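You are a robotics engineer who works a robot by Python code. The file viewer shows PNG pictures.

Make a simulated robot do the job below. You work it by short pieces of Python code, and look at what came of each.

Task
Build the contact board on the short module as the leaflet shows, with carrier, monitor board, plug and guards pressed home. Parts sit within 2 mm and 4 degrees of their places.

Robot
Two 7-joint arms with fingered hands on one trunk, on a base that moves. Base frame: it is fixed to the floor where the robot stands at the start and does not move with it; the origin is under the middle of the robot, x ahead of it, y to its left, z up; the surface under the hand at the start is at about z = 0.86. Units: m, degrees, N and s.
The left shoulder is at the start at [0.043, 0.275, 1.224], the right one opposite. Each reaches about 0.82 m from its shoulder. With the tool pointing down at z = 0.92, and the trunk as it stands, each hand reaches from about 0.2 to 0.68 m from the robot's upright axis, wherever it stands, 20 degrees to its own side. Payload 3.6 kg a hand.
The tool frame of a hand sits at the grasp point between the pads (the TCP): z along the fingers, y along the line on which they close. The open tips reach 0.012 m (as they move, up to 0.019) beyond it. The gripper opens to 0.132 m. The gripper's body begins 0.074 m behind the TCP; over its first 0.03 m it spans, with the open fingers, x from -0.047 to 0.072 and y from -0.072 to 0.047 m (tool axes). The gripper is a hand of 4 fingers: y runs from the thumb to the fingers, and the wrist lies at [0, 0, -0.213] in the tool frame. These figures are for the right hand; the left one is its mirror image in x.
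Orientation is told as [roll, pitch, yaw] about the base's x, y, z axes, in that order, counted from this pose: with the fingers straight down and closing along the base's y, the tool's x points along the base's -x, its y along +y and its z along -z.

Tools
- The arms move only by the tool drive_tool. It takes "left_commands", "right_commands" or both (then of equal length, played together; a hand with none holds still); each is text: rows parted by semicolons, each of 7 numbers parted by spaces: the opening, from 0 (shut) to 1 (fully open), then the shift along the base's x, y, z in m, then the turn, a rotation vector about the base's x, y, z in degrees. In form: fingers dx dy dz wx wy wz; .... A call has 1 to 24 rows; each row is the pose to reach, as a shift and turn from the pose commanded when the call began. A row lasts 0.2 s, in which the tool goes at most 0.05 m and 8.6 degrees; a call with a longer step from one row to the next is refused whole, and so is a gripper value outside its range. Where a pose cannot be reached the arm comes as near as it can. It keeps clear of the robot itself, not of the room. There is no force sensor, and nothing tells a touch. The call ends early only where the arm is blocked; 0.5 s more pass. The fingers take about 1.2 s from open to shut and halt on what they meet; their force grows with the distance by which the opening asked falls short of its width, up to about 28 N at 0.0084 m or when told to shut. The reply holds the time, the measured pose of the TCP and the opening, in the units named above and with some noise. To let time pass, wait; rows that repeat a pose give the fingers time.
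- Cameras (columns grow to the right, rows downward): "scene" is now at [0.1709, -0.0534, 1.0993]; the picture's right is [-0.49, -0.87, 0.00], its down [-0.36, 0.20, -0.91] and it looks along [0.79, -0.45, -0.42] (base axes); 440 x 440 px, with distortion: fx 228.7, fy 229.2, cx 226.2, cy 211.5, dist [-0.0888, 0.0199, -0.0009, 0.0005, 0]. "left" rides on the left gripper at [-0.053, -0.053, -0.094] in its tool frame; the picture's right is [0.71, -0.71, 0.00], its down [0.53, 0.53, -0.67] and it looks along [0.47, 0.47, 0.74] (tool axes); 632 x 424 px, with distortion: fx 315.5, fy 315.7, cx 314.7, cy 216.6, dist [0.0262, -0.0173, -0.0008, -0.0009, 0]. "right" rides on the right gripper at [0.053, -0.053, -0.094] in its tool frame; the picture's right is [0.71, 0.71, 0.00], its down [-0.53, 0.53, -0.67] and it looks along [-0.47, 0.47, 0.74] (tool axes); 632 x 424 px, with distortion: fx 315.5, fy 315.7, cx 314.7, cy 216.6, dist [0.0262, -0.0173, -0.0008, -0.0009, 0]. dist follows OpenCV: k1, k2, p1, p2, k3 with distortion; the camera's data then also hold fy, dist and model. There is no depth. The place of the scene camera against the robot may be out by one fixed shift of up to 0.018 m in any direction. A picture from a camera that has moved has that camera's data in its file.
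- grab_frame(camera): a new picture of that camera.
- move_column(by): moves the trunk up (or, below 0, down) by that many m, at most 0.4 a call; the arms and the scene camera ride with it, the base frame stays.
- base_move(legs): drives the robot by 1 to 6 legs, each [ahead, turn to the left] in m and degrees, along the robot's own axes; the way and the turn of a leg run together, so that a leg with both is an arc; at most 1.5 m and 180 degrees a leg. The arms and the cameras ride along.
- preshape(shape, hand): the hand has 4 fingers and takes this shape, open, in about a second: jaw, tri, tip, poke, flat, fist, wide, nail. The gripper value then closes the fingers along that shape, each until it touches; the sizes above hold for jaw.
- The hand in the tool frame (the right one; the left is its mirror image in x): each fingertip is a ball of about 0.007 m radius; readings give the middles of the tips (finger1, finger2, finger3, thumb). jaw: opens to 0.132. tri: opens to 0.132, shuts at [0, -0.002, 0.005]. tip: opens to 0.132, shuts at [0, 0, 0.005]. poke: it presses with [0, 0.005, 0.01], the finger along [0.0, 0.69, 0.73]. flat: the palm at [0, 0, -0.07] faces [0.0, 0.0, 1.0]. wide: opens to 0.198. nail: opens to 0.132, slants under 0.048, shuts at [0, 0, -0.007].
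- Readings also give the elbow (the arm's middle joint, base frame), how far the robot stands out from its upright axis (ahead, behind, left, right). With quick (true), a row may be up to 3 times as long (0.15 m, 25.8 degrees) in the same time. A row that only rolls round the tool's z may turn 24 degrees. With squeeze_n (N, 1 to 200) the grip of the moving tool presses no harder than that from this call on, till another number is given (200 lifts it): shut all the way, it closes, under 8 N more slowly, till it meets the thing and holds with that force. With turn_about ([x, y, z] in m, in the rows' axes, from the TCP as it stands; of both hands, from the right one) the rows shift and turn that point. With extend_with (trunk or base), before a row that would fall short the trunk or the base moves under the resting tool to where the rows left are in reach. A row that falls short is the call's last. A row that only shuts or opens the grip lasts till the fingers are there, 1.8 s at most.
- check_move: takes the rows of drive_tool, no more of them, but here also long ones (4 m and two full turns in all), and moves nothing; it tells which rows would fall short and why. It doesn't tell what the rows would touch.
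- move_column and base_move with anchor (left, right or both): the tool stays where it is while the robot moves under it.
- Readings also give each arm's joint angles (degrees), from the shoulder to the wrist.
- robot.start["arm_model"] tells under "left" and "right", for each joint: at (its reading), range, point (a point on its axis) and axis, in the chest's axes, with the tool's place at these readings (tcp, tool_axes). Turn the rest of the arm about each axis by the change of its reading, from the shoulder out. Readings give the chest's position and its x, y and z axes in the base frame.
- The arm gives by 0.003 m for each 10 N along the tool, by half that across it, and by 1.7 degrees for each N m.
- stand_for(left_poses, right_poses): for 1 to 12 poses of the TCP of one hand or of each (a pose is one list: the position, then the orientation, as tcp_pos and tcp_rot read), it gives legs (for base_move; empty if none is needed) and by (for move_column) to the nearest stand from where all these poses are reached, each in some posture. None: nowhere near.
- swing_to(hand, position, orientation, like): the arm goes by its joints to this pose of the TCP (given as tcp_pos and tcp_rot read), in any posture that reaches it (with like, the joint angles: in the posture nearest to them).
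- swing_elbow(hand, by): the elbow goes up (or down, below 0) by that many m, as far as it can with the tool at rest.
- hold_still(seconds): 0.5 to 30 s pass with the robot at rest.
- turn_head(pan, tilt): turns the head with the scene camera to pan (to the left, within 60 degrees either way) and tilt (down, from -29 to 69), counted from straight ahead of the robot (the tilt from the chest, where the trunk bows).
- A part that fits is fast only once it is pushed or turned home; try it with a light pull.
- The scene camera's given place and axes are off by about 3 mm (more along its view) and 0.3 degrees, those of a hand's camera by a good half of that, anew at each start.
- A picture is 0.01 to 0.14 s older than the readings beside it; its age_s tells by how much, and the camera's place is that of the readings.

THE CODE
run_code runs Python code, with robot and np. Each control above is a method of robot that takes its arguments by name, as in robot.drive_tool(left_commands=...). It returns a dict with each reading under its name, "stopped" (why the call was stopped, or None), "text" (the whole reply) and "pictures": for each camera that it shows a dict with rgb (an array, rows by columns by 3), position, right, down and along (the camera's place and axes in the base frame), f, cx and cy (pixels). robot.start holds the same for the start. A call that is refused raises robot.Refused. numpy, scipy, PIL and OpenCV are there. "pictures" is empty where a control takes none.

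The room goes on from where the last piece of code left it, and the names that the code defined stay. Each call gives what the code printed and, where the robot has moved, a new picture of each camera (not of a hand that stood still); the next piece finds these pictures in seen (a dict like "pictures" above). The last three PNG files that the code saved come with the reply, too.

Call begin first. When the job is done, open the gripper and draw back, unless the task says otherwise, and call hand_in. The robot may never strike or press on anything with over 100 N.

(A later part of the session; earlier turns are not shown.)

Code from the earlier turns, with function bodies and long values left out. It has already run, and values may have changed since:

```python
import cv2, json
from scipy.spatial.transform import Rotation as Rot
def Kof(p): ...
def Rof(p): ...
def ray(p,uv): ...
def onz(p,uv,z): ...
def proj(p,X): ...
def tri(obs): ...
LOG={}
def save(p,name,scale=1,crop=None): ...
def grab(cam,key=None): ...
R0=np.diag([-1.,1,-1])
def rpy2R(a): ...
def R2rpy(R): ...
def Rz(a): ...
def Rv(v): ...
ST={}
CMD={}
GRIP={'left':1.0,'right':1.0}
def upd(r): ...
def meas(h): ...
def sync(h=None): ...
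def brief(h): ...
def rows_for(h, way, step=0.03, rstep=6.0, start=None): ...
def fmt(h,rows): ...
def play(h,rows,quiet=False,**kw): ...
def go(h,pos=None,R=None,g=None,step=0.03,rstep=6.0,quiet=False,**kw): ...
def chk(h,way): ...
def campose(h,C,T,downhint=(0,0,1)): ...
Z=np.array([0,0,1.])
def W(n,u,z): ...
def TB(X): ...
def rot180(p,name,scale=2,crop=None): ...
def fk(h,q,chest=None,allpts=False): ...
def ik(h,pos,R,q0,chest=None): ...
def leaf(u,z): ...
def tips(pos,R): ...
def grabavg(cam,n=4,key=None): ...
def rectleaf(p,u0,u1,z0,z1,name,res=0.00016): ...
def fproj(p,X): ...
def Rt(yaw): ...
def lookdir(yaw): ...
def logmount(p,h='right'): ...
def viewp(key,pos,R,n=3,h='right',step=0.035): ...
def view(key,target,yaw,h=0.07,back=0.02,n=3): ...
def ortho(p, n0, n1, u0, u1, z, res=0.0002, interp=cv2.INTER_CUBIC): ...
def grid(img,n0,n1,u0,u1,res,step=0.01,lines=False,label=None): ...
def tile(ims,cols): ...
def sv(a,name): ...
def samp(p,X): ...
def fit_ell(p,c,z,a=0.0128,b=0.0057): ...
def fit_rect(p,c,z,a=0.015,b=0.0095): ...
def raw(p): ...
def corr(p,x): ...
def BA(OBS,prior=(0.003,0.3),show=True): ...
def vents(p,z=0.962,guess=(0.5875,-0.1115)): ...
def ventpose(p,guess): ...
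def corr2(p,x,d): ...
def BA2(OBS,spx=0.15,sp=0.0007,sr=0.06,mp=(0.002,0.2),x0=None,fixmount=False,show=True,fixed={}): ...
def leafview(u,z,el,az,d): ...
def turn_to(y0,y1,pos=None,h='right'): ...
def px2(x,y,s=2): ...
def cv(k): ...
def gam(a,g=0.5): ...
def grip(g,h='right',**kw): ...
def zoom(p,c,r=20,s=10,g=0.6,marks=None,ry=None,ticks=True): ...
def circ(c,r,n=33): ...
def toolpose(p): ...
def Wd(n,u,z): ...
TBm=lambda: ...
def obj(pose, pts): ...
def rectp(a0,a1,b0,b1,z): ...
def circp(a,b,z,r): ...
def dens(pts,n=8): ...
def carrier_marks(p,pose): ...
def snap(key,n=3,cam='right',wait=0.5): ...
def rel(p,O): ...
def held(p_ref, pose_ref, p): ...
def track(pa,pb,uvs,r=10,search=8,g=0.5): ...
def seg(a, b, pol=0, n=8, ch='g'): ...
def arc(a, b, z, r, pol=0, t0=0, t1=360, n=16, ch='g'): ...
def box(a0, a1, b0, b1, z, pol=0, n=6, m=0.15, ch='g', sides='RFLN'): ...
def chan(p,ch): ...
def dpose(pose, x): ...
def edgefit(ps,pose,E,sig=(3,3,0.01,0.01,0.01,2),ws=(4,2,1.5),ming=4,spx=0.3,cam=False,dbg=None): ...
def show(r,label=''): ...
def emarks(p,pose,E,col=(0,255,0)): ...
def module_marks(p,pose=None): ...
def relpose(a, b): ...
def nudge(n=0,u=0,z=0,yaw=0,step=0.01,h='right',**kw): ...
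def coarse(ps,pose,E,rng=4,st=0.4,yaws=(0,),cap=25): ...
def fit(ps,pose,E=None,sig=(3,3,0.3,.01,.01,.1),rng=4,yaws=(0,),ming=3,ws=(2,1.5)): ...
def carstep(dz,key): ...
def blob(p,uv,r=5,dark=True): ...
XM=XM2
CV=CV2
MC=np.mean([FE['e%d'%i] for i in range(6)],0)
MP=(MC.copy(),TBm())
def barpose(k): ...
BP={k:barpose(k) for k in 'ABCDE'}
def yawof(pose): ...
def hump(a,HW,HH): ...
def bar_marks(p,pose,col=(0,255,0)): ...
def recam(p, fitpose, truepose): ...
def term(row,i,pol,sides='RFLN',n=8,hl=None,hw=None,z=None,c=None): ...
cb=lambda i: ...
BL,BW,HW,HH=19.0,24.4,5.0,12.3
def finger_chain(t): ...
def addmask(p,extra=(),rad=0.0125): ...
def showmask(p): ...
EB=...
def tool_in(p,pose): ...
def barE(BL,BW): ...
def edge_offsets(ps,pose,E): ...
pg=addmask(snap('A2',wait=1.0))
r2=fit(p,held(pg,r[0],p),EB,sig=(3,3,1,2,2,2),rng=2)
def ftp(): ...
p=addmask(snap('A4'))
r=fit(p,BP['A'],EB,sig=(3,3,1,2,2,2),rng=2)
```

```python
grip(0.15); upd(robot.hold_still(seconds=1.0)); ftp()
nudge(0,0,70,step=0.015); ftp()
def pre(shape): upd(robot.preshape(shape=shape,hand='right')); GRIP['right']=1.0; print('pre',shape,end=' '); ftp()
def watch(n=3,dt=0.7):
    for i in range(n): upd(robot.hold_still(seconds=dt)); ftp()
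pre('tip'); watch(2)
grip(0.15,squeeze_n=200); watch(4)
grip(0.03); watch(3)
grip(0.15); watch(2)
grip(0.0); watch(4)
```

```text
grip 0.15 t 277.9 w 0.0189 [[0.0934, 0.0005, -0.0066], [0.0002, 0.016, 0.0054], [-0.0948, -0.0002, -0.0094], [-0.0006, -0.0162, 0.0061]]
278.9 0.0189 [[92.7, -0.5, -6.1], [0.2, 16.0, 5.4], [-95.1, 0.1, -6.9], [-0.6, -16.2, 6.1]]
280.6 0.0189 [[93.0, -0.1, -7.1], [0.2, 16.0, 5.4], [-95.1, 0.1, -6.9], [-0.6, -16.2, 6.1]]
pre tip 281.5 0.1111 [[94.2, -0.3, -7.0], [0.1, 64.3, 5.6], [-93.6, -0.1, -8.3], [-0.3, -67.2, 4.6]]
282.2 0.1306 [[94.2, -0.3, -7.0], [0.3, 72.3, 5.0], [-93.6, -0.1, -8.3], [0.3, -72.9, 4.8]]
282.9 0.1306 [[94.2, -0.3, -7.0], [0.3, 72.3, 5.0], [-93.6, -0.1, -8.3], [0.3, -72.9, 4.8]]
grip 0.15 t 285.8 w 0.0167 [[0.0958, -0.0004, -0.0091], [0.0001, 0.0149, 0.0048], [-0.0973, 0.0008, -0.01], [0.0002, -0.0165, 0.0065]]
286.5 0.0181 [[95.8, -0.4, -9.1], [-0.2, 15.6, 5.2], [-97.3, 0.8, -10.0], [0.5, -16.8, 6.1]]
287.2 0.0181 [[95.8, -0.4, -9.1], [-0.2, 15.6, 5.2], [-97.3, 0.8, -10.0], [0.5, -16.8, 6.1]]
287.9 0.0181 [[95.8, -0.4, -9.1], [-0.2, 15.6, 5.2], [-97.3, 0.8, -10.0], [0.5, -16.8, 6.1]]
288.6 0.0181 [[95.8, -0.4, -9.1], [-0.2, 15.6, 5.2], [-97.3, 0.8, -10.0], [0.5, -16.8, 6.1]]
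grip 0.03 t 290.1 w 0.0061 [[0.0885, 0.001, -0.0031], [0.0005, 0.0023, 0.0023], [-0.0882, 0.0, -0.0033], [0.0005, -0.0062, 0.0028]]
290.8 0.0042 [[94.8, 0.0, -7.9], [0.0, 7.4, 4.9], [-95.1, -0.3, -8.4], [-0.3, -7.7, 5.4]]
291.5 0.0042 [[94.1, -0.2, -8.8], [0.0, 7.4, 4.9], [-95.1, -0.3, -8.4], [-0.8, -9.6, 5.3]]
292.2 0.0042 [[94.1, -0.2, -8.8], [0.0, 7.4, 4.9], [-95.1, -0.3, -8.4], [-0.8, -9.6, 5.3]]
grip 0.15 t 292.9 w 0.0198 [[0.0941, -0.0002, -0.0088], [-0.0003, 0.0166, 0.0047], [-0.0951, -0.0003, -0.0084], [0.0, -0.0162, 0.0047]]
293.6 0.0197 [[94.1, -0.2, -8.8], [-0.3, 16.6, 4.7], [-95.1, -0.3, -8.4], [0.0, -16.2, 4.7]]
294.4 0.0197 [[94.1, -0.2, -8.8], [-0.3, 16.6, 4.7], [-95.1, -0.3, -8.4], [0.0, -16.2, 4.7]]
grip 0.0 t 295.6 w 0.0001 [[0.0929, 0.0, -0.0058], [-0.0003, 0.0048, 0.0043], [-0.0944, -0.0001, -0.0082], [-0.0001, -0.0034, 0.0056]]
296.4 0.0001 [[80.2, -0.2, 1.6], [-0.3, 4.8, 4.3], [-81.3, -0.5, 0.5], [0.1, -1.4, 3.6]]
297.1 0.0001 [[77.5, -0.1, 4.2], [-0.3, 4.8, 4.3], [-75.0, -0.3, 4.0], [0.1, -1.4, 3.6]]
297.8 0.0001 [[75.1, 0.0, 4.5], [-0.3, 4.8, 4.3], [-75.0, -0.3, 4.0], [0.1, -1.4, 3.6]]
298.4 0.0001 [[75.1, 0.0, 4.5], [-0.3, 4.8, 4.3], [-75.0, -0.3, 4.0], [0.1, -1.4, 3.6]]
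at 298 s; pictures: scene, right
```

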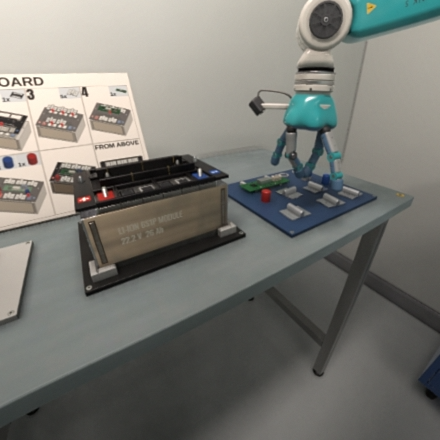

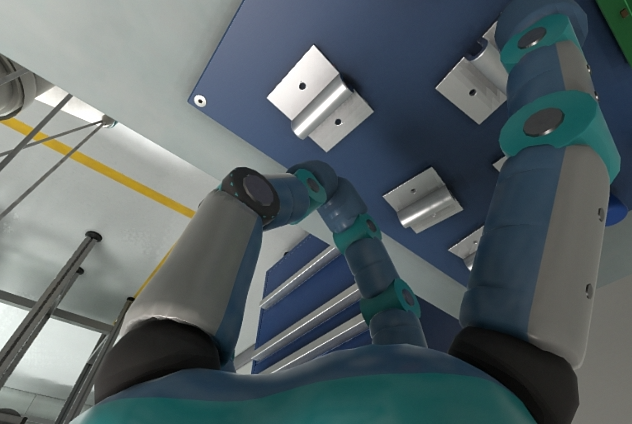

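```python
EB=barE(18.95,24.45)
grip(0.15); watch(2)
def approach(pose,key,h=13.0,off=0.0,hover=0.028):
    yw=180+yawof(pose)
    go('right',obj(pose,(off,0,hover*1e3))[0],Rt(yw),step=0.02,quiet=True)
    p=addmask(snap(key+'_h')); r=fit(p,pose,EB,sig=(3,3,1,.01,.01,2),rng=3,yaws=(-2,0,2)); show(r)
    e=tool_in(p,r[0]); print(e)
    d=r[0][1]@np.array([off-e[0],-e[1],h-e[2]])*1e-3
    go('right',CMD['right'][0]+d,Rz(-e[5])@CMD['right'][1],step=0.006,quiet=True)
    p=addmask(snap(key+'_g')); r=fit(p,r[0],EB,sig=(3,3,1,.01,.01,2),rng=2); show(r); print(tool_in(p,r[0])); rel(p,pose[0])
    return p,r
p,r=approach(BP['A'],'A5')
grip(0.055); watch(5)
```

```text
grip 0.15 t 299.6 w 0.02 [[0.0964, 0.0, -0.0081], [-0.0005, 0.0159, 0.0056], [-0.0952, -0.0002, -0.0087], [-0.0001, -0.0166, 0.0049]]
300.2 0.02 [[96.5, 0.7, -10.3], [-0.5, 15.9, 5.6], [-95.2, -0.2, -8.7], [-0.1, -16.6, 4.9]]
300.9 0.02 [[96.5, 0.7, -10.3], [-0.5, 15.9, 5.6], [-95.2, -0.2, -8.7], [-0.1, -16.6, 4.9]]
 x [ 1.11 -0.4   0.2  -0.   -0.    0.85] n 46 med 0.10 {0: (-0.08, 8), 1: (0.1, 8), 2: (-0.08, 6), 3: (0.03, 6), 5: (0.02, 3), 6: (0.16, 5), 7: (0.05, 10)}
[-1.95  1.83 27.79  0.03  0.24 -0.7 ]
 x [ 0.67  0.    0.21  0.    0.   -0.11] n 30 med 0.02 {0: (-0.01, 8), 1: (0.02, 8), 2: (-0.04, 4), 3: (0.0, 4), 5: (0.04, 6)}
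[-0.01 -0.42 12.99 -0.02  0.31 -0.12]
tcp [ 1.7 -0.2 13.8] cam [ 1.7 -0.8 13.4] rpy [  0.02  -0.31 174.47] w 0.02 ft [[96.5, 0.7, -10.3], [-0.5, 15.9, 5.6], [-95.2, -0.2, -8.7], [-0.1, -16.6, 4.9]]
grip 0.055 t 305.3 w 0.0107 [[0.0862, 0.0007, -0.0015], [0.0, 0.0093, 0.0038], [-0.088, 0.0, -0.0026], [0.0004, -0.01, 0.0046]]
306.0 0.0107 [[82.4, -0.3, 1.3], [0.0, 9.3, 3.8], [-83.7, -1.0, 0.9], [0.4, -10.0, 4.6]]
306.7 0.0101 [[82.0, 0.1, 0.9], [0.0, 9.3, 3.8], [-84.5, 0.0, 0.6], [0.4, -10.0, 4.6]]
307.4 0.0105 [[83.6, -0.5, 0.8], [0.0, 9.3, 3.8], [-84.5, 0.0, 0.6], [0.4, -10.0, 4.6]]
308.1 0.0105 [[83.6, -0.5, 0.8], [0.0, 9.3, 3.8], [-84.5, 0.0, 0.6], [0.4, -10.0, 4.6]]
308.8 0.0105 [[83.6, -0.5, 0.8], [0.0, 9.3, 3.8], [-84.5, 0.0, 0.6], [0.4, -10.0, 4.6]]
at 309 s; pictures: scene, right
```

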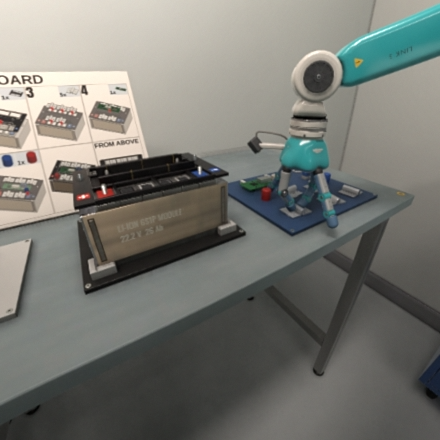

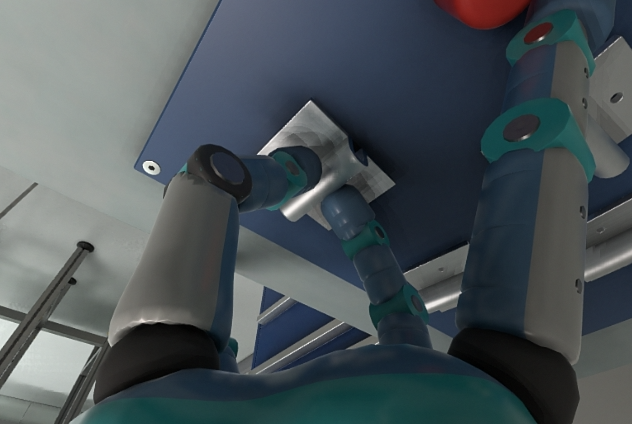

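```python
for g,sq in [(0.075,200),(0.065,200),(0.0,2.5)]:
    grip(0.15,squeeze_n=200); watch(1)
    grip(g,squeeze_n=sq); watch(4,0.8)
```

```text
grip 0.15 t 310.1 w 0.0193 [[0.0905, 0.0, -0.0055], [-0.0002, 0.016, 0.0048], [-0.0916, -0.0001, -0.0057], [0.0001, -0.0159, 0.0048]]
310.8 0.0206 [[96.2, -0.1, -9.6], [-0.2, 16.0, 4.8], [-95.5, 0.0, -9.2], [0.1, -16.9, 4.9]]
grip 0.075 t 312.1 w 0.013 [[0.0886, -0.0003, -0.0031], [0.0007, 0.008, 0.0033], [-0.0875, 0.0001, -0.0025], [0.0007, -0.011, 0.0041]]
312.9 0.0119 [[76.0, 0.0, 2.7], [0.4, 8.9, 3.6], [-80.9, 0.2, 3.0], [0.7, -11.0, 4.1]]
313.7 0.0123 [[75.5, -0.2, 3.9], [0.4, 8.9, 3.6], [-76.3, 0.2, 4.1], [0.7, -11.0, 4.1]]
314.5 0.0111 [[77.0, -0.2, 2.2], [0.4, 8.9, 3.6], [-76.3, -0.5, 3.4], [-0.4, -12.1, 4.1]]
315.3 0.0104 [[81.4, -0.2, 1.4], [-0.2, 8.6, 4.8], [-80.8, 0.3, 1.2], [-0.4, -12.1, 4.1]]
grip 0.15 t 316.6 w 0.0185 [[0.0923, 0.0, -0.0056], [0.0005, 0.0162, 0.0046], [-0.0943, -0.0004, -0.0073], [-0.0004, -0.0159, 0.0055]]
317.3 0.0184 [[94.4, -0.1, -7.6], [0.5, 16.2, 4.6], [-97.8, -0.7, -9.7], [-0.2, -17.3, 6.3]]
grip 0.065 t 318.4 w 0.0141 [[0.0841, 0.0004, 0.0], [-0.0003, 0.0075, 0.0017], [-0.0883, -0.0002, -0.0018], [0.0002, -0.0102, 0.0025]]
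319.2 0.014 [[81.8, -0.1, 1.6], [0.5, 9.0, 3.0], [-78.1, 0.7, 3.6], [0.2, -10.2, 2.5]]
320.0 0.0133 [[81.8, -0.1, 1.6], [0.5, 9.0, 3.0], [-75.0, 0.5, 4.3], [0.2, -10.2, 2.5]]
320.8 0.0133 [[81.5, 0.0, 1.3], [0.5, 9.0, 3.0], [-75.0, 0.5, 4.3], [0.2, -10.2, 2.5]]
321.6 0.0133 [[82.8, -0.8, 0.3], [0.5, 9.0, 3.0], [-75.0, 0.5, 4.3], [0.2, -10.2, 2.5]]
grip 0.15 t 322.7 w 0.0185 [[0.0859, 0.0, -0.0008], [-0.0003, 0.0139, 0.0045], [-0.0828, 0.0005, 0.0004], [0.0003, -0.0138, 0.004]]
323.4 0.0209 [[94.8, -0.6, -8.2], [-0.2, 16.1, 5.0], [-95.8, 0.3, -8.6], [-0.1, -16.7, 5.0]]
grip 0.0 t 324.5 w 0.0085 [[0.0906, -0.0002, -0.0045], [-0.0005, 0.0096, 0.006], [-0.0938, 0.0004, -0.0073], [0.0, -0.011, 0.0044]]
325.3 0.0056 [[89.5, 1.1, -3.8], [-0.5, 9.7, 6.6], [-90.1, 0.0, -4.7], [-0.7, -10.9, 5.7]]
326.1 0.0056 [[88.7, -0.5, -2.4], [-0.5, 9.7, 6.6], [-87.8, 0.5, -3.4], [-0.7, -10.9, 5.7]]
326.9 0.0056 [[88.7, -0.5, -2.4], [-0.5, 9.7, 6.6], [-87.8, 0.5, -3.4], [-0.7, -10.9, 5.7]]
327.7 0.0056 [[88.7, -0.5, -2.4], [-0.5, 9.7, 6.6], [-87.8, 0.5, -3.4], [-0.7, -10.9, 5.7]]
at 328 s; pictures: scene, right
```

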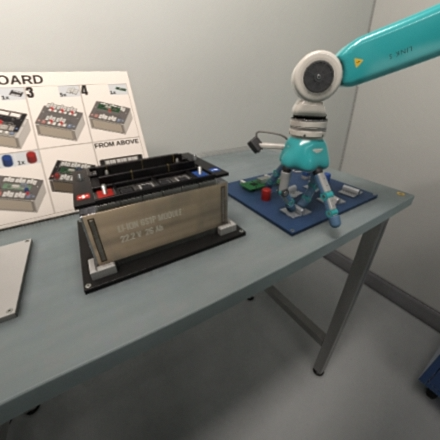

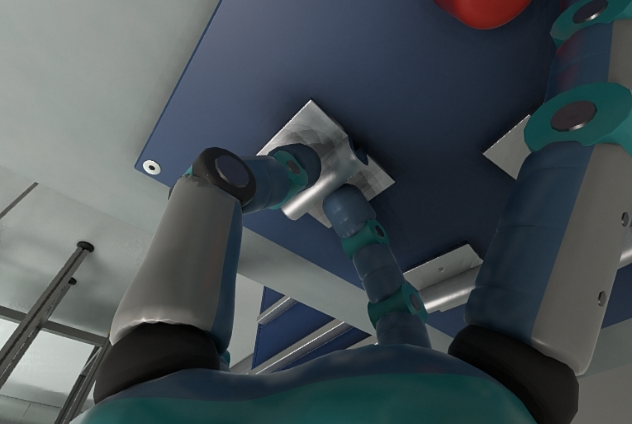

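```python
def archE(a,t0,t1,n,pol,flip=False):
    t=np.radians(np.linspace(t0,t1,n)); P=np.c_[a+0*t,HW*np.cos(t),HH-HW+HW*np.sin(t)]; T=np.c_[0*t,-np.sin(t),np.cos(t)]
    return dict(P=P,T=-T if flip else T,pol=pol,ch='g')
EB=barE(18.95,24.45)+[archE(18.95,45,135,7,1,True),archE(-18.95,40,120,7,1)]
PZ=5.6
def grasp_pose(pose,tilt,off,h=7.6):
    R=pose[1]@Rv([0,tilt,0])@Rz(180)@R0
    return obj(pose,(off,0,h))[0]-R@np.array([0,0,PZ*1e-3]),R
def servo_to(p,tgt,step=0.006,**kw):
    t,R=toolpose(p); dR=tgt[1]@R.T
    return go('right',CMD['right'][0]+tgt[0]-t,dR@CMD['right'][1],step=step,quiet=True,**kw)
def perr(p,tgt): t,R=toolpose(p); return np.r_[TB(t-tgt[0])*1000,TB(np.degrees(Rot.from_matrix(R@tgt[1].T).as_rotvec()))].round(2)
def pick_bar(pose,key,tilt,off,first=True):
    t,R=grasp_pose(pose,tilt,off)
    go('right',t+Z*0.016,R,step=0.02,quiet=True)
    p=addmask(snap(key+'_h')); r=fit(p,pose,EB,sig=(3,3,1,.01,.01,2),rng=3,yaws=(-2,0,2)); show(r)
    servo_to(p,grasp_pose(r[0],tilt,off))
    p=addmask(snap(key+'_g')); r=fit(p,r[0],EB,sig=(3,3,1,.01,.01,2),rng=2); show(r); e=perr(p,grasp_pose(r[0],tilt,off)); print('err',e)
    if abs(e[2])>0.7 or np.abs(e[:2]).max()>1.5:
        servo_to(p,grasp_pose(r[0],tilt,off))
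        p=addmask(snap(key+'_g')); r=fit(p,r[0],EB,sig=(3,3,1,.01,.01,2),rng=2); print('err',perr(p,grasp_pose(r[0],tilt,off)))
    grip(0.0,squeeze_n=2.5); upd(robot.hold_still(seconds=1.5)); ftp()
    nudge(0,0,24,step=0.008)
    p1=addmask(snap(key+'_l')); r1=fit(p1,held(p,r[0],p1),EB,sig=(2,2,1,2,2,2),rng=2); show(r1,'in hand'); ftp()
    sv(tile([zoom(p,(320,165),85,4,0.8,bar_marks(p,r[0])),zoom(p1,(320,165),85,4,0.8,bar_marks(p1,r1[0]))],2),'a.png')
    return p1,r1[0]
grip(0.15,squeeze_n=200); watch(1)
nudge(0,0,15)
HP,HO=pick_bar(BP['A'],'A6',4,-2)
```

```text
grip 0.15 t 329.2 w 0.0187 [[0.0951, 0.0, -0.0093], [-0.0003, 0.0165, 0.0062], [-0.0948, 0.0001, -0.0082], [0.0002, -0.0173, 0.0047]]
329.9 0.0205 [[97.0, 0.9, -9.8], [0.1, 17.6, 4.9], [-95.9, -0.3, -9.4], [0.2, -17.3, 4.7]]
 x [ 0.46 -1.18  0.31 -0.    0.    0.85] n 65 med 0.15 {0: (-0.11, 8), 1: (-0.11, 6), 2: (0.01, 8), 3: (0.06, 8), 5: (0.19, 3), 6: (0.01, 10), 7: (0.02, 10), 8: (0.74, 7), 9: (-0.72, 5)}
 x [ 1.43 -1.12 -0.33 -0.    0.   -0.21] n 44 med 0.39 {0: (-0.38, 8), 1: (-0.11, 8), 2: (0.15, 4), 3: (0.27, 4), 5: (0.41, 6), 8: (0.7, 7), 9: (-0.49, 7)}
err [ 0.17 -0.97 -0.32 -0.15 -0.1   0.01]
grip 0.0 t 334.4 w 0.0072 [[0.0937, 0.0, -0.0067], [0.0003, 0.0112, 0.0052], [-0.0949, 0.0003, -0.0079], [0.0001, -0.0102, 0.005]]
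335.9 0.0079 [[91.1, 0.4, -4.9], [-0.4, 12.1, 4.4], [-88.1, -0.3, -2.8], [0.1, -10.2, 5.0]]
in hand x [ 0.04 -2.68 -0.04 -0.54  0.34  1.53] n 38 med 0.19 {0: (-0.21, 8), 1: (0.12, 6), 2: (-0.16, 5), 3: (0.04, 5), 8: (0.06, 7), 9: (0.1, 7)}
337.5 0.0079 [[91.1, 0.4, -4.9], [-0.4, 12.1, 4.4], [-88.1, -0.3, -2.8], [0.1, -10.2, 5.0]]
at 337 s; pictures: scene, right, a.png
```

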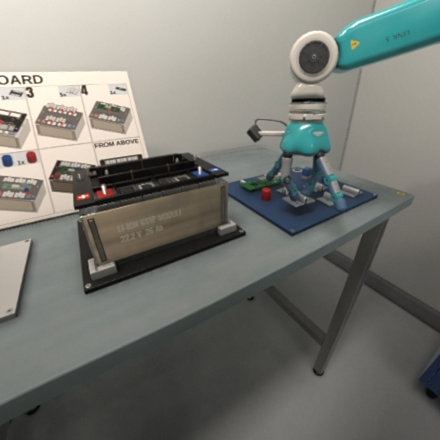

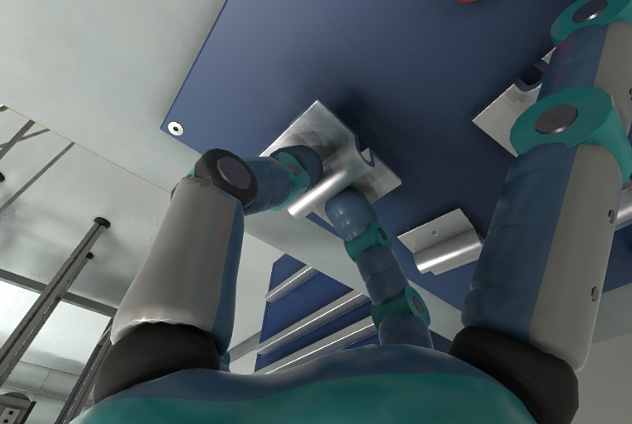

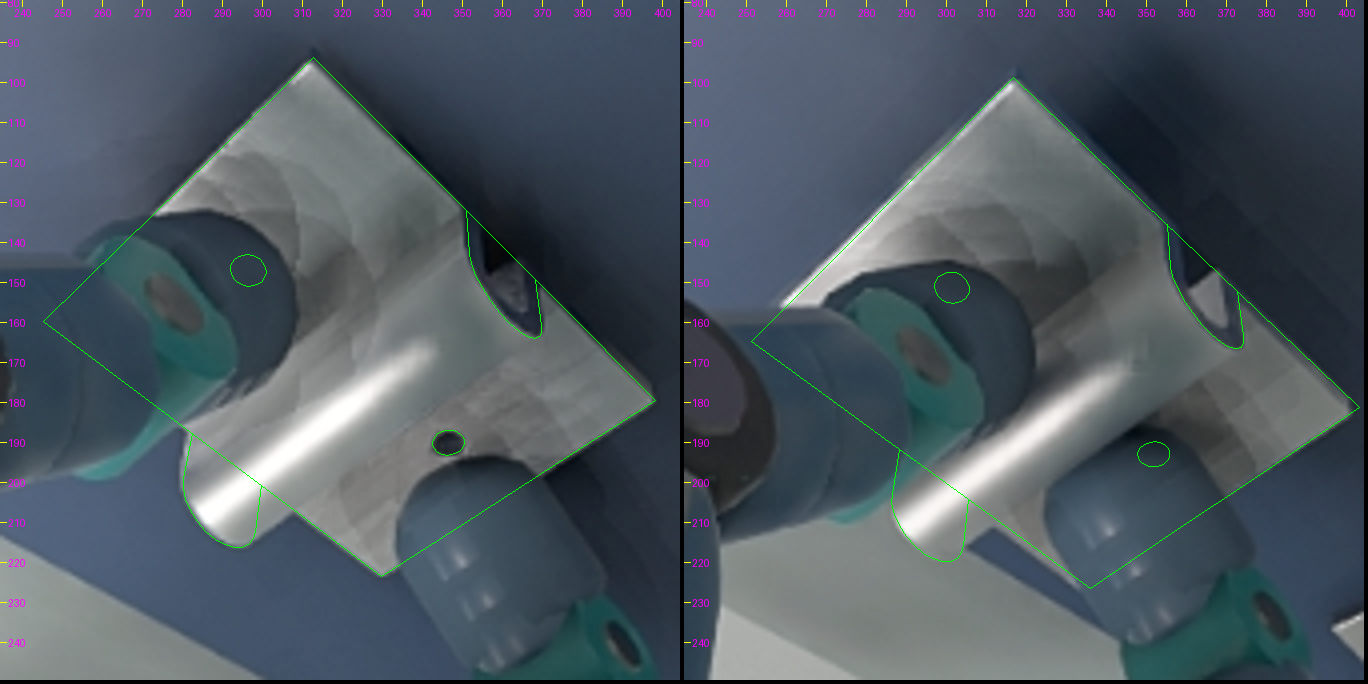

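```python
def mkEB(): return barE(18.95,24.45)+[archE(18.95,45,135,7,1,True),archE(-18.95,40,120,7,1)]
for hh in (12.3,12.0,11.7,11.4):
    HH=hh; EB=mkEB(); out=[]
    for k in ('A0','A1','A5_h','A5_g','A6_h','A6_g'):
        q=addmask(corr(LOG[k],XM)); r=fit(q,BP['A'],EB,sig=(3,3,1,.01,.01,2),rng=3); out.append((round(r[1]['med'],2),r[1]['per'].get(8,(0,))[0],r[1]['per'].get(9,(0,))[0],round(r[1]['x'][2],1)))
    print(hh,out)
```

```text
12.3 [(np.float64(0.14), 0.52, -0.54, np.float64(0.4)), (np.float64(0.32), 0.9, -0.68, np.float64(0.6)), (np.float64(0.21), 0.58, -0.57, np.float64(-0.1)), (np.float64(0.32), 0.59, -0.47, np.float64(-0.1)), (np.float64(0.15), 0.74, -0.72, np.float64(0.3)), (np.float64(0.4), 0.71, -0.47, np.float64(-0.0))]
12.0 [(np.float64(0.11), 0.39, -0.18, np.float64(0.5)), (np.float64(0.27), 0.53, -0.36, np.float64(0.8)), (np.float64(0.19), 0.39, -0.3, np.float64(0.0)), (np.float64(0.21), 0.39, -0.29, np.float64(0.1)), (np.float64(0.13), 0.46, -0.35, np.float64(0.4)), (np.float64(0.21), 0.52, -0.2, np.float64(0.2))]
11.7 [(np.float64(0.09), 0.21, 0.1, np.float64(0.6)), (np.float64(0.15), 0.32, -0.12, np.float64(1.0)), (np.float64(0.1), 0.18, -0.13, np.float64(0.2)), (np.float64(0.1), 0.19, -0.01, np.float64(0.3)), (np.float64(0.09), 0.21, -0.08, np.float64(0.4)), (np.float64(0.12), 0.23, 0.0, np.float64(0.4))]
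11.4 [(np.float64(0.09), 0.08, 0.3, np.float64(0.7)), (np.float64(0.09), 0.09, 0.06, np.float64(1.2)), (np.float64(0.11), 0.11, 0.02, np.float64(0.2)), (np.float64(0.1), 0.0, 0.2, np.float64(0.5)), (np.float64(0.1), 0.09, 0.21, np.float64(0.5)), (np.float64(0.11), 0.03, 0.2, np.float64(0.6))]
at 337 s; pictures: none, as the robot has not moved
```

```python
HH=11.5; EB=mkEB()
def fit_inhand(p,guess,sig=(3,3,1.2,3,4,3)):
    best=None
    for ty in (0,-3,3):
        for yw in (0,-2.5,2.5):
            g,x0=coarse(p,dpose(guess,[0,0,0,0,ty,yw]),EB,2.4,0.3)
            r=edgefit(p,g,EB,sig=sig,ws=(2.5,1.5,1.2),ming=2.5)
            if r is None: continue
            cur=r[0]; res=np.array([(fproj(p,obj(cur,m[1]))[0]-m[3])@m[2] for m in r[1]['M']]); sc=np.exp(-(res/0.3)**2).sum()
            if best is None or sc>best[0]: best=(sc,r)
    r=best[1]; r[1]['x']=relpose(r[0],guess); r[1]['score']=best[0]
    return r
q=addmask(corr(LOG['A6_g'],XM)); r0=fit(q,BP['A'],EB,sig=(3,3,1,.01,.01,2),rng=3)
r=fit_inhand(HP,held(q,r0[0],HP)); show(r); print(r[1]['sd'],r[1]['score']); HO=r[0]
sv(zoom(HP,(325,165),90,6,0.8,bar_marks(HP,HO)+[([m[3]],(255,0,0)) for m in r[1]['M']],ry=75),'a.png')
```

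```text
x [-0.34 -2.7  -0.74 -0.8   0.71 -0.  ] n 40 med 0.09 {0: (-0.01, 8), 1: (0.0, 8), 2: (0.09, 5), 3: (-0.02, 5), 5: (0.27, 1), 8: (-0.09, 7), 9: (-0.15, 6)}
[0.0987 0.0951 0.1859 0.2725 0.2239 0.1229] 33.14354861895988
at 337 s; pictures: a.png
```

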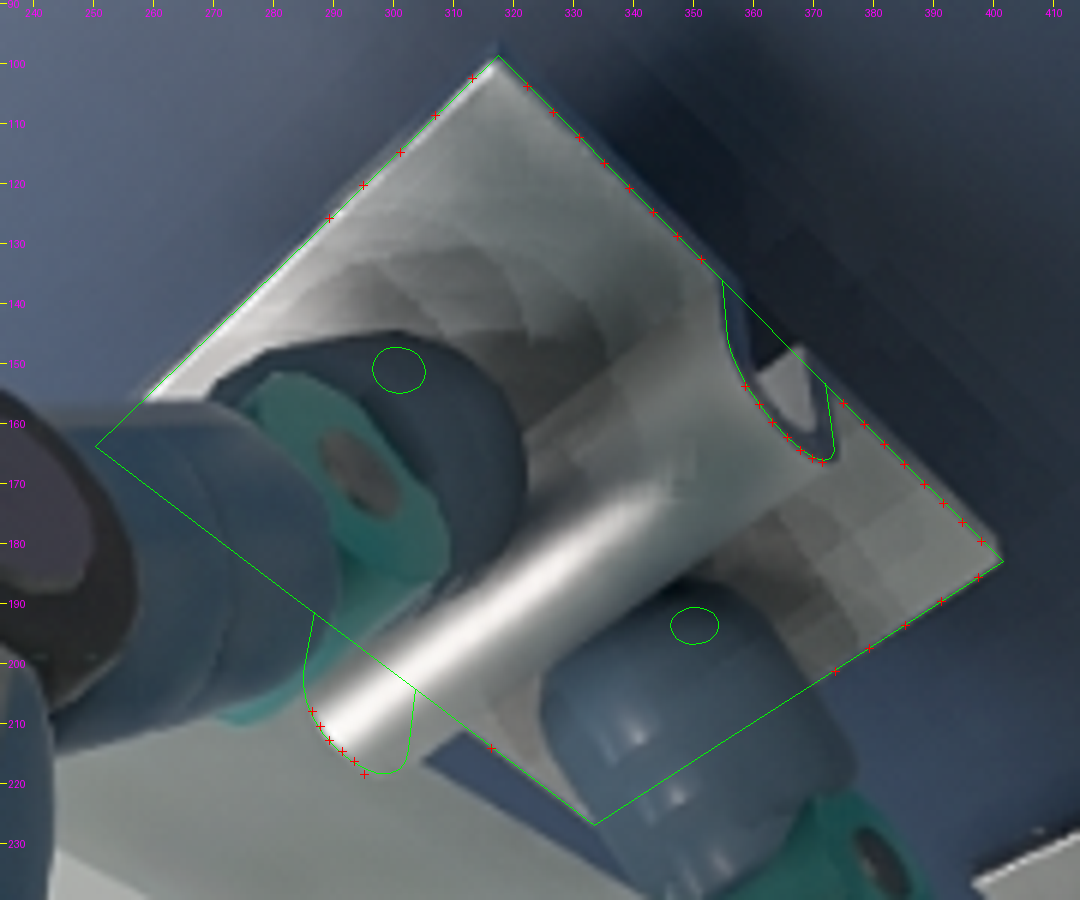

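```python
def addmask(p,extra=(),rad=0.0115):
    t,R=toolpose(p); q=corr(p,XM); m=np.zeros(p['rgb'].shape[:2],np.uint8)
    for ft in p['ft']:
        ch=dens(finger_chain(ft),8)
        for i,x in enumerate(ch):
            X=t+R@x; rr=(0.008 if i<5 else 0.009 if i<12 else rad)
            v=X-q['position']; v/=np.linalg.norm(v); a=np.cross(v,[0.3,0.5,0.8]);a/=np.linalg.norm(a);b=np.cross(v,a)
            tt=np.linspace(0,2*np.pi,20)[:,None]; uv=fproj(q,X+rr*(a*np.cos(tt)+b*np.sin(tt)))
            cv2.fillConvexPoly(m,np.clip(uv,-3000,3000).round().astype(np.int32),1)
    m[340:]=1
    for X in extra: cv2.fillConvexPoly(m,cv2.convexHull(fproj(p,X).round().astype(np.int32)),1)
    p['mask']=m; return p
def boxpts(a0,a1,b0,b1,z0,z1): return [(a,b,z) for a in(a0,a1) for b in(b0,b1) for z in(z0,z1)]
ZC=6.8   # carrier side plate top over the cell tops
OCC=[(-31,31,-82,82,0,8.6),(24,28,-71,71,0,ZC+12.8),(-28,-24,-71,71,0,ZC+12.8),(69.8,75,-82,82,0,8.6),(-75,-69.8,-82,82,0,8.6),(-75,75,78.5,104,0,8.6),(-75,75,-104,-78.5,0,8.6)]
OCC+=[(30,71,b-2,b+2,0,8.6) for b in(26.75,-26.75)]+[(-71,-30,b-2,b+2,0,8.6) for b in(0,53.5,-53.5)]
OCC+=[(-53.5,-47.5,b-3,b+3,2,15.5) for b in(66.9,-66.9)]
def visible(p,pose,P,occ):
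    C=pose[1].T@(p['position']-pose[0])*1000; D=C-P; ok=np.ones(len(P),bool)
    for o in occ:
        lo=np.array(o[0::2],float);hi=np.array(o[1::2],float)
        with np.errstate(divide='ignore',invalid='ignore'):
            t0=(lo-P)/D;t1=(hi-P)/D
        tn=np.minimum(t0,t1).max(1);tf=np.maximum(t0,t1).min(1)
        ok&=~((tn<tf)&(tf>0.004)&(tn<1))
    return ok
def cull(p,pose,E,occ=(),top=()):
    out=[];H,Wi=p['rgb'].shape[:2]; md=cv2.dilate(p['mask'],np.ones((5,5),np.uint8))
    for e in E:
        uv=fproj(p,obj(pose,e['P'])); ok=(uv[:,0]>5)&(uv[:,0]<Wi-6)&(uv[:,1]>5)&(uv[:,1]<H-6)
        ok&=((obj(pose,e['P'])-p['position'])@p['along'])>0.03
        iu=np.clip(uv.round().astype(int),0,[Wi-1,H-1]); ok&=md[iu[:,1],iu[:,0]]==0
        if not e.get('top'): ok&=visible(p,pose,e['P'],occ)
        if ok.any(): out.append(dict(e,P=e['P'][ok],T=e['T'][ok]))
    return out
def tops(E):
    for e in E: e['top']=True
    return E
ETERM=sum([term(1,i,-1 if i%2==0 else 1) for i in range(6)]+[term(-1,i,-1 if i%2==1 else 1) for i in range(1,5)],[])
EMARK=tops(box(-57.9,-43.9,85.15,99.15,ZC+0.1,1,n=5,ch='r')+box(-57.9,-43.9,-99.15,-85.15,ZC+0.1,1,n=5,ch='b'))
for k in('S135','S90','S45','S0'):
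    q=LOG[k]; q['ft']=np.array([[.073,0,.005],[0,.073,.005],[-.073,0,.005],[0,-.073,.005]]); q=addmask(corr(q,XM))
    r=fit(q,MP,cull(q,MP,ETERM,OCC),sig=(3,3,1,.03,.03,.1),rng=2.4); CV[k]=recam(q,r[0],MP); print(k,r[1]['x'].round(2),r[1]['n'],round(r[1]['med'],2))
for nm,E in(('plus',EMARK[:4]),('minus',EMARK[4:])):
    r=edgefit([(CV[k],cull(CV[k],MP,E)) for k in('S135','S90','S45','S0')],MP,None,sig=(2,2,2,.001,.001,.001)); show(r,nm)
go('right',W(*TB(CMD['right'][0])[:2],1.035),step=0.02,quiet=True)
def slot(row,b,z): return (obj(MP,(row*50.5,b,z))[0],TBm())
def carry_to(p,opose,target):  # tool pose that takes the held object to target
    t,R=toolpose(p); A=target[1]@opose[1].T; return target[0]+A@(t-opose[0]),A@R
tgt=carry_to(HP,HO,slot(1,53.5,50)); go('right',*tgt,step=0.02,quiet=True)
tgt=carry_to(HP,HO,slot(1,53.5,17)); go('right',*tgt,step=0.012,quiet=True)
def barhull(pose): return [obj(pose,boxpts(-20,20,-25.5,25.5,-2.5,0.5)),obj(pose,boxpts(-20,20,-6,6,0,12.5))]
p=addmask(snap('A7')); rb=fit_inhand(p,held(HP,HO,p)); show(rb,'bar'); addmask(p,barhull(rb[0]))
E=cull(p,MP,ETERM+EMARK,OCC); rm=fit(p,MP,E,sig=(3,3,1,.05,.05,.1),rng=3); print(rm[1]['x'].round(2),rm[1]['n'],rm[1]['med'],rm[1]['sd'])
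print(relpose(rb[0],rm[0])); ftp()
sv(zoom(p,(380,170),220,3,0.6,bar_marks(p,rb[0])+emarks(p,rm[0],E,(255,0,255)),ry=170),'a.png')
```

```text
S135 [ 0.19  0.25  0.17 -0.02  0.07 -0.01] 236 0.2
S90 [-0.27 -0.36 -0.22 -0.02  0.04  0.02] 194 0.14
S45 [-0.48 -1.76  0.46  0.02 -0.    0.06] 231 0.2
S0 [-0.63 -0.51 -0.46 -0.03 -0.04  0.14] 224 0.21
plus x [-0.27  0.01 -0.04  0.    0.   -0.  ] n 55 med 0.22 {0: (1.46, 12), 1: (1.5, 5), 2: (0.23, 18), 3: (0.03, 20)}
minus x [ 0.19  0.63 -1.24  0.    0.   -0.  ] n 64 med 0.28 {0: (0.53, 10), 1: (0.22, 20), 2: (0.17, 20), 3: (0.34, 14)}
bar x [ 1.61  1.04  2.33  2.62  1.49 -0.62] n 42 med 0.08 {0: (0.08, 8), 1: (0.07, 8), 2: (0.04, 7), 3: (-0.01, 6), 5: (0.05, 5), 8: (-0.55, 1), 9: (-0.01, 7)}
[ 1.3   0.37  0.81 -0.    0.01  0.03] 74 0.09997737516194721 [0.0742 0.1236 0.1174 0.0457 0.0437 0.0528]
[49.96 53.89 17.48  2.56  1.79 -1.01]
345.3 0.0079 [[92.7, 0.6, -4.2], [-0.4, 12.1, 4.4], [-88.1, -0.3, -2.8], [0.1, -10.2, 5.0]]
at 345 s; pictures: scene, right, a.png
```

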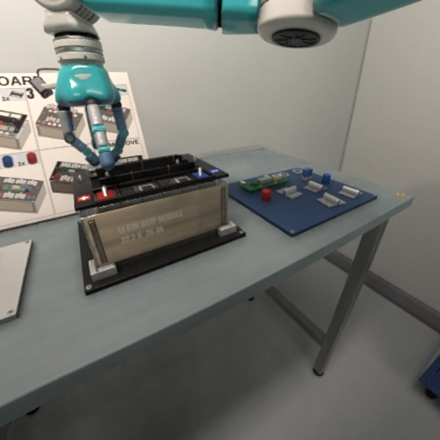

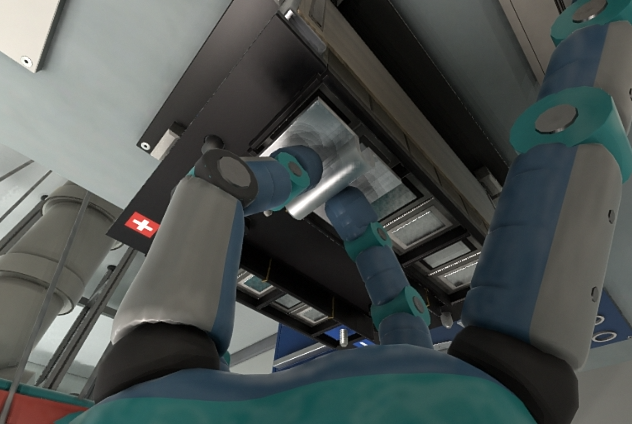

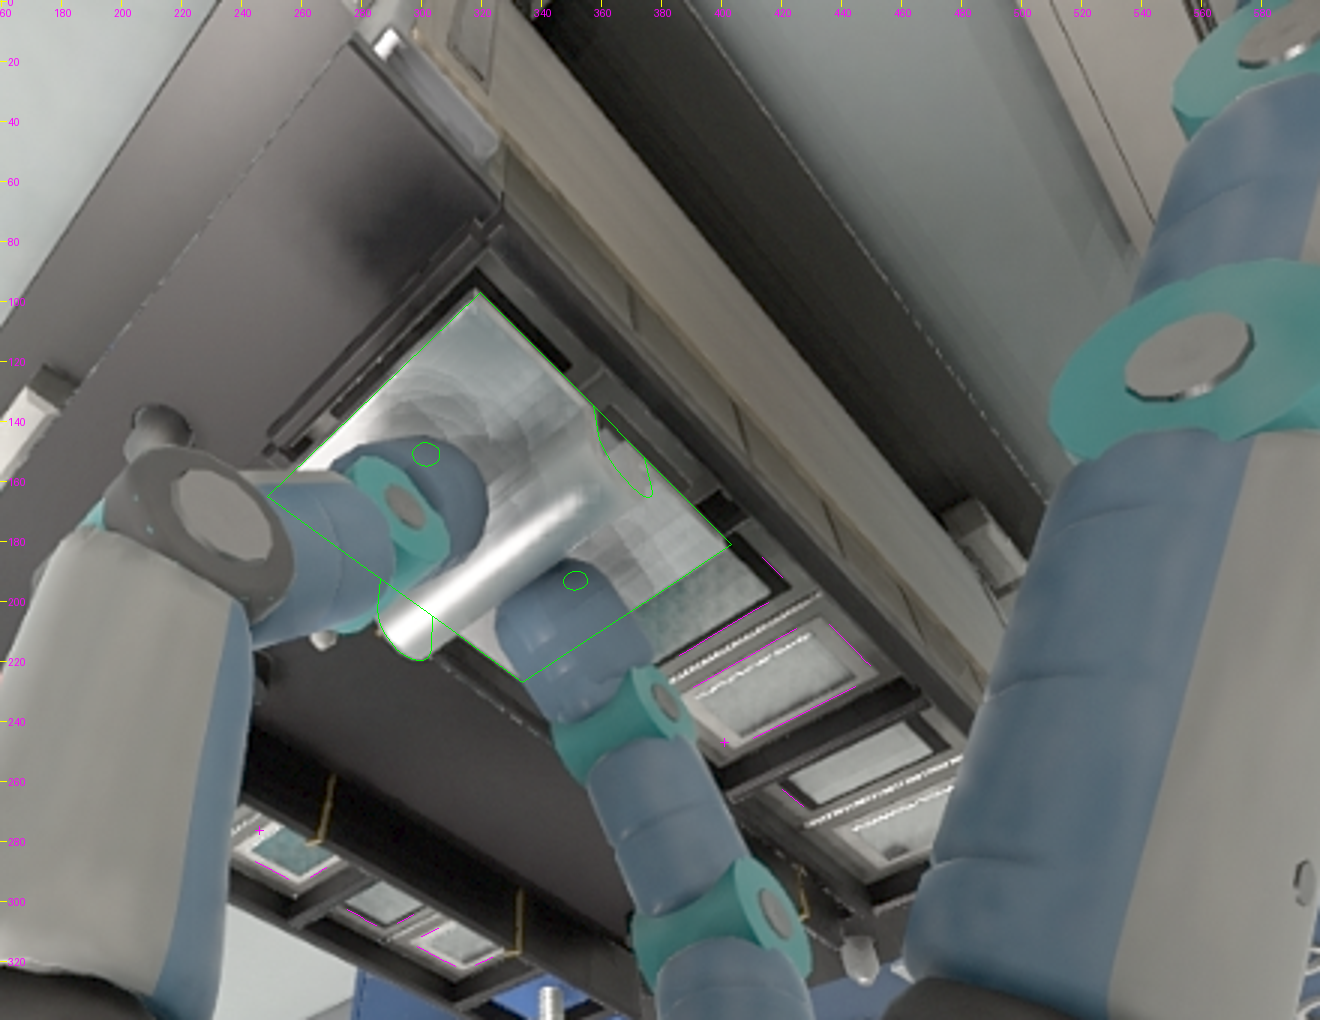

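```python
EXTRA=[]   # edges and occluders of parts already placed
def locmod(p,hull=(),E0=None):
    addmask(p,hull); E=cull(p,MP,(E0 or ETERM+EMARK)+EXTRA,OCC); rm=fit(p,MP,E,sig=(3,3,1,.05,.05,.1),rng=3.2)
    return rm,E
def barcheck(p,pose):
    addmask(p); r=edgefit(p,pose,[EB[3],EB[4],EB[5],EB[9]],sig=(1,1,.001,.001,.001,.001),ws=(3,2))
    return r[1]['x'][:2].round(2) if r else None
def bar_state(key,row,b,img=False):
    p=snap(key,2); hb=held(HP,HO,p); chk_=barcheck(p,hb); rm,E=locmod(p,barhull(hb))
    e=relpose(hb,rm[0]); e[0]-=row*50.5; e[1]-=b
    print(key,'bar',e,'slip',chk_,'mod',rm[1]['x'][:3].round(1),rm[1]['n'],round(rm[1]['med'],2),'cmdz',round((CMD['right'][0]-MC)[2]*1e3,1),'tcpz',round((p['tcp'][0]-MC)[2]*1e3,1))
    if img: sv(zoom(p,(380,170),220,3,0.6,bar_marks(p,hb)+emarks(p,rm[0],E,(255,0,255)),ry=170),'a.png')
    return p,hb,rm[0],e
def correct(p,hb,mp,row,b,z,rot=True,step=0.004):
    target=(obj(mp,(row*50.5,b,z))[0],mp[1] if rot else hb[1])
    return servo_to(p,carry_to(p,hb,target),step=step)
s=bar_state('A8',1,53.5); correct(*s[:3],1,53.5,12.5)
s=bar_state('A9',1,53.5,True)
```

```text
A8 bar [-2.11 -0.68 15.32 -0.07  0.3  -0.39] slip [-0.1   0.27] mod [1.3 0.3 0.8] 76 0.11 cmdz 30.0 tcpz 28.9
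A9 bar [-0.09  0.27 12.94  0.17 -0.3   0.17] slip [-0.12  0.33] mod [1.2 1.9 0. ] 74 0.1 cmdz 27.2 tcpz 28.4
at 347 s; pictures: scene, a.png
```

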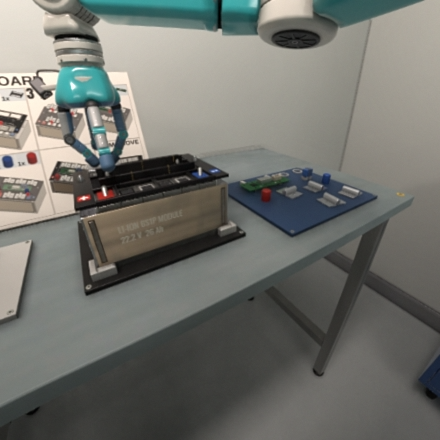

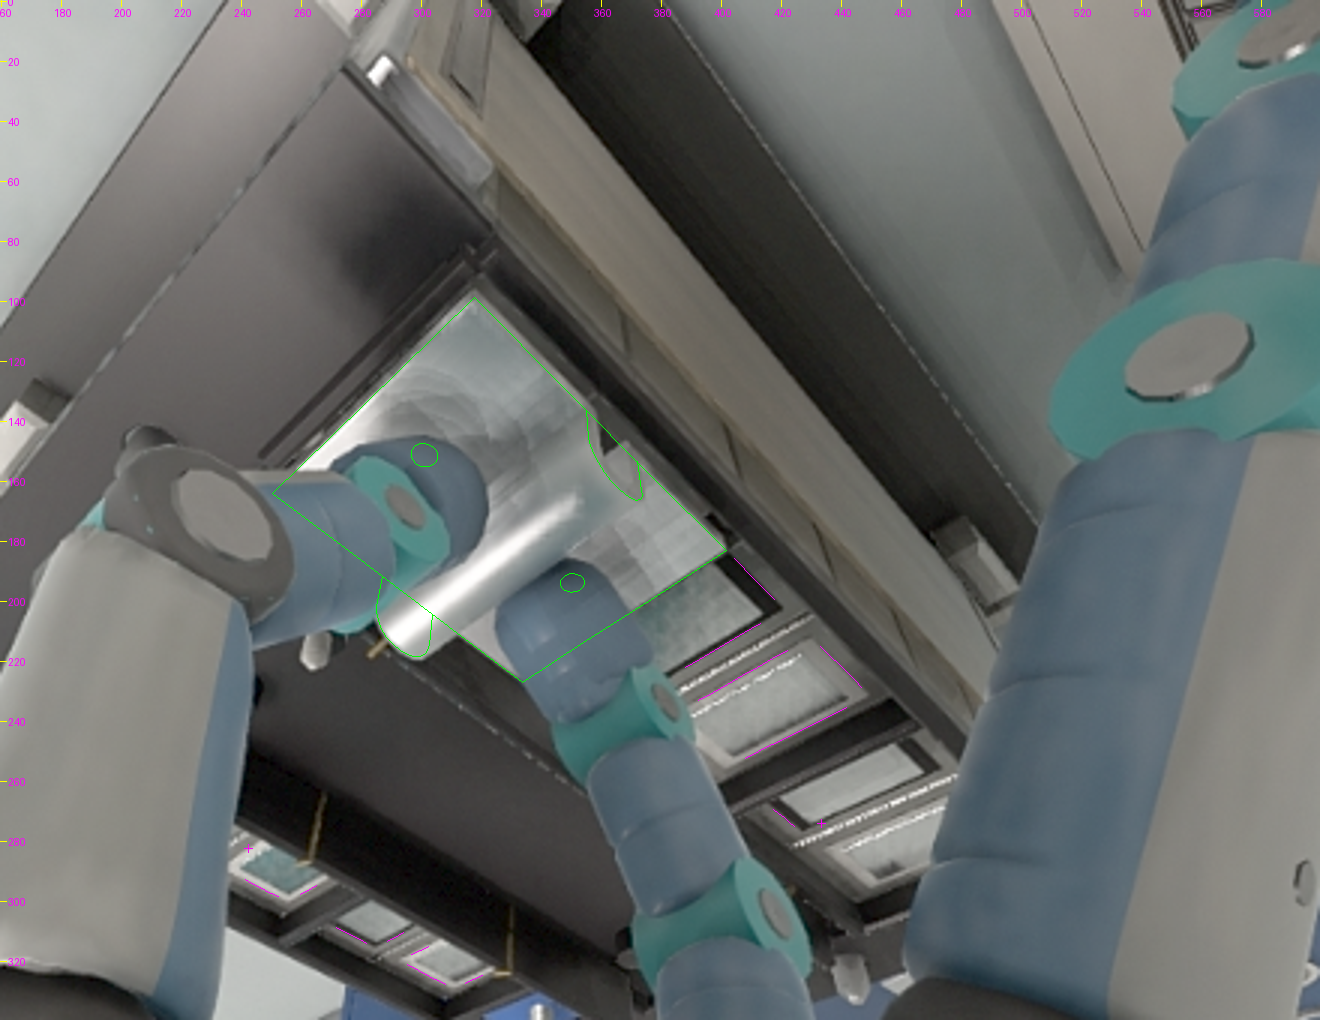

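```python
for i,z in enumerate((10.0,7.5,5.3)):
    correct(*s[:3],1,53.3,z,rot=False)
    s=bar_state('A1%d'%i,1,53.5,True)
ftp()
```

```text
A10 bar [-0.08 -0.66 10.1   0.19 -0.29  0.12] slip [-0.16  0.15] mod [ 2.2  0.6 -0.5] 62 0.11 cmdz 24.3 tcpz 24.1
A11 bar [-0.14  0.06  7.54  0.21 -0.29  0.17] slip [-0.48 -0.05] mod [ 0.7  1.1 -0.6] 63 0.09 cmdz 21.7 tcpz 20.9
A12 bar [ 0.16 -0.79  5.26  0.11 -0.21  0.18] slip [-1.5  -1.17] mod [-0.2  0.4  0.8] 56 0.11 cmdz 19.4 tcpz 19.7
350.2 0.0094 [[92.7, 0.6, -4.2], [0.3, 10.8, 5.1], [-88.1, -0.3, -2.8], [0.0, -9.7, 5.7]]
at 350 s; pictures: scene, right, a.png
```

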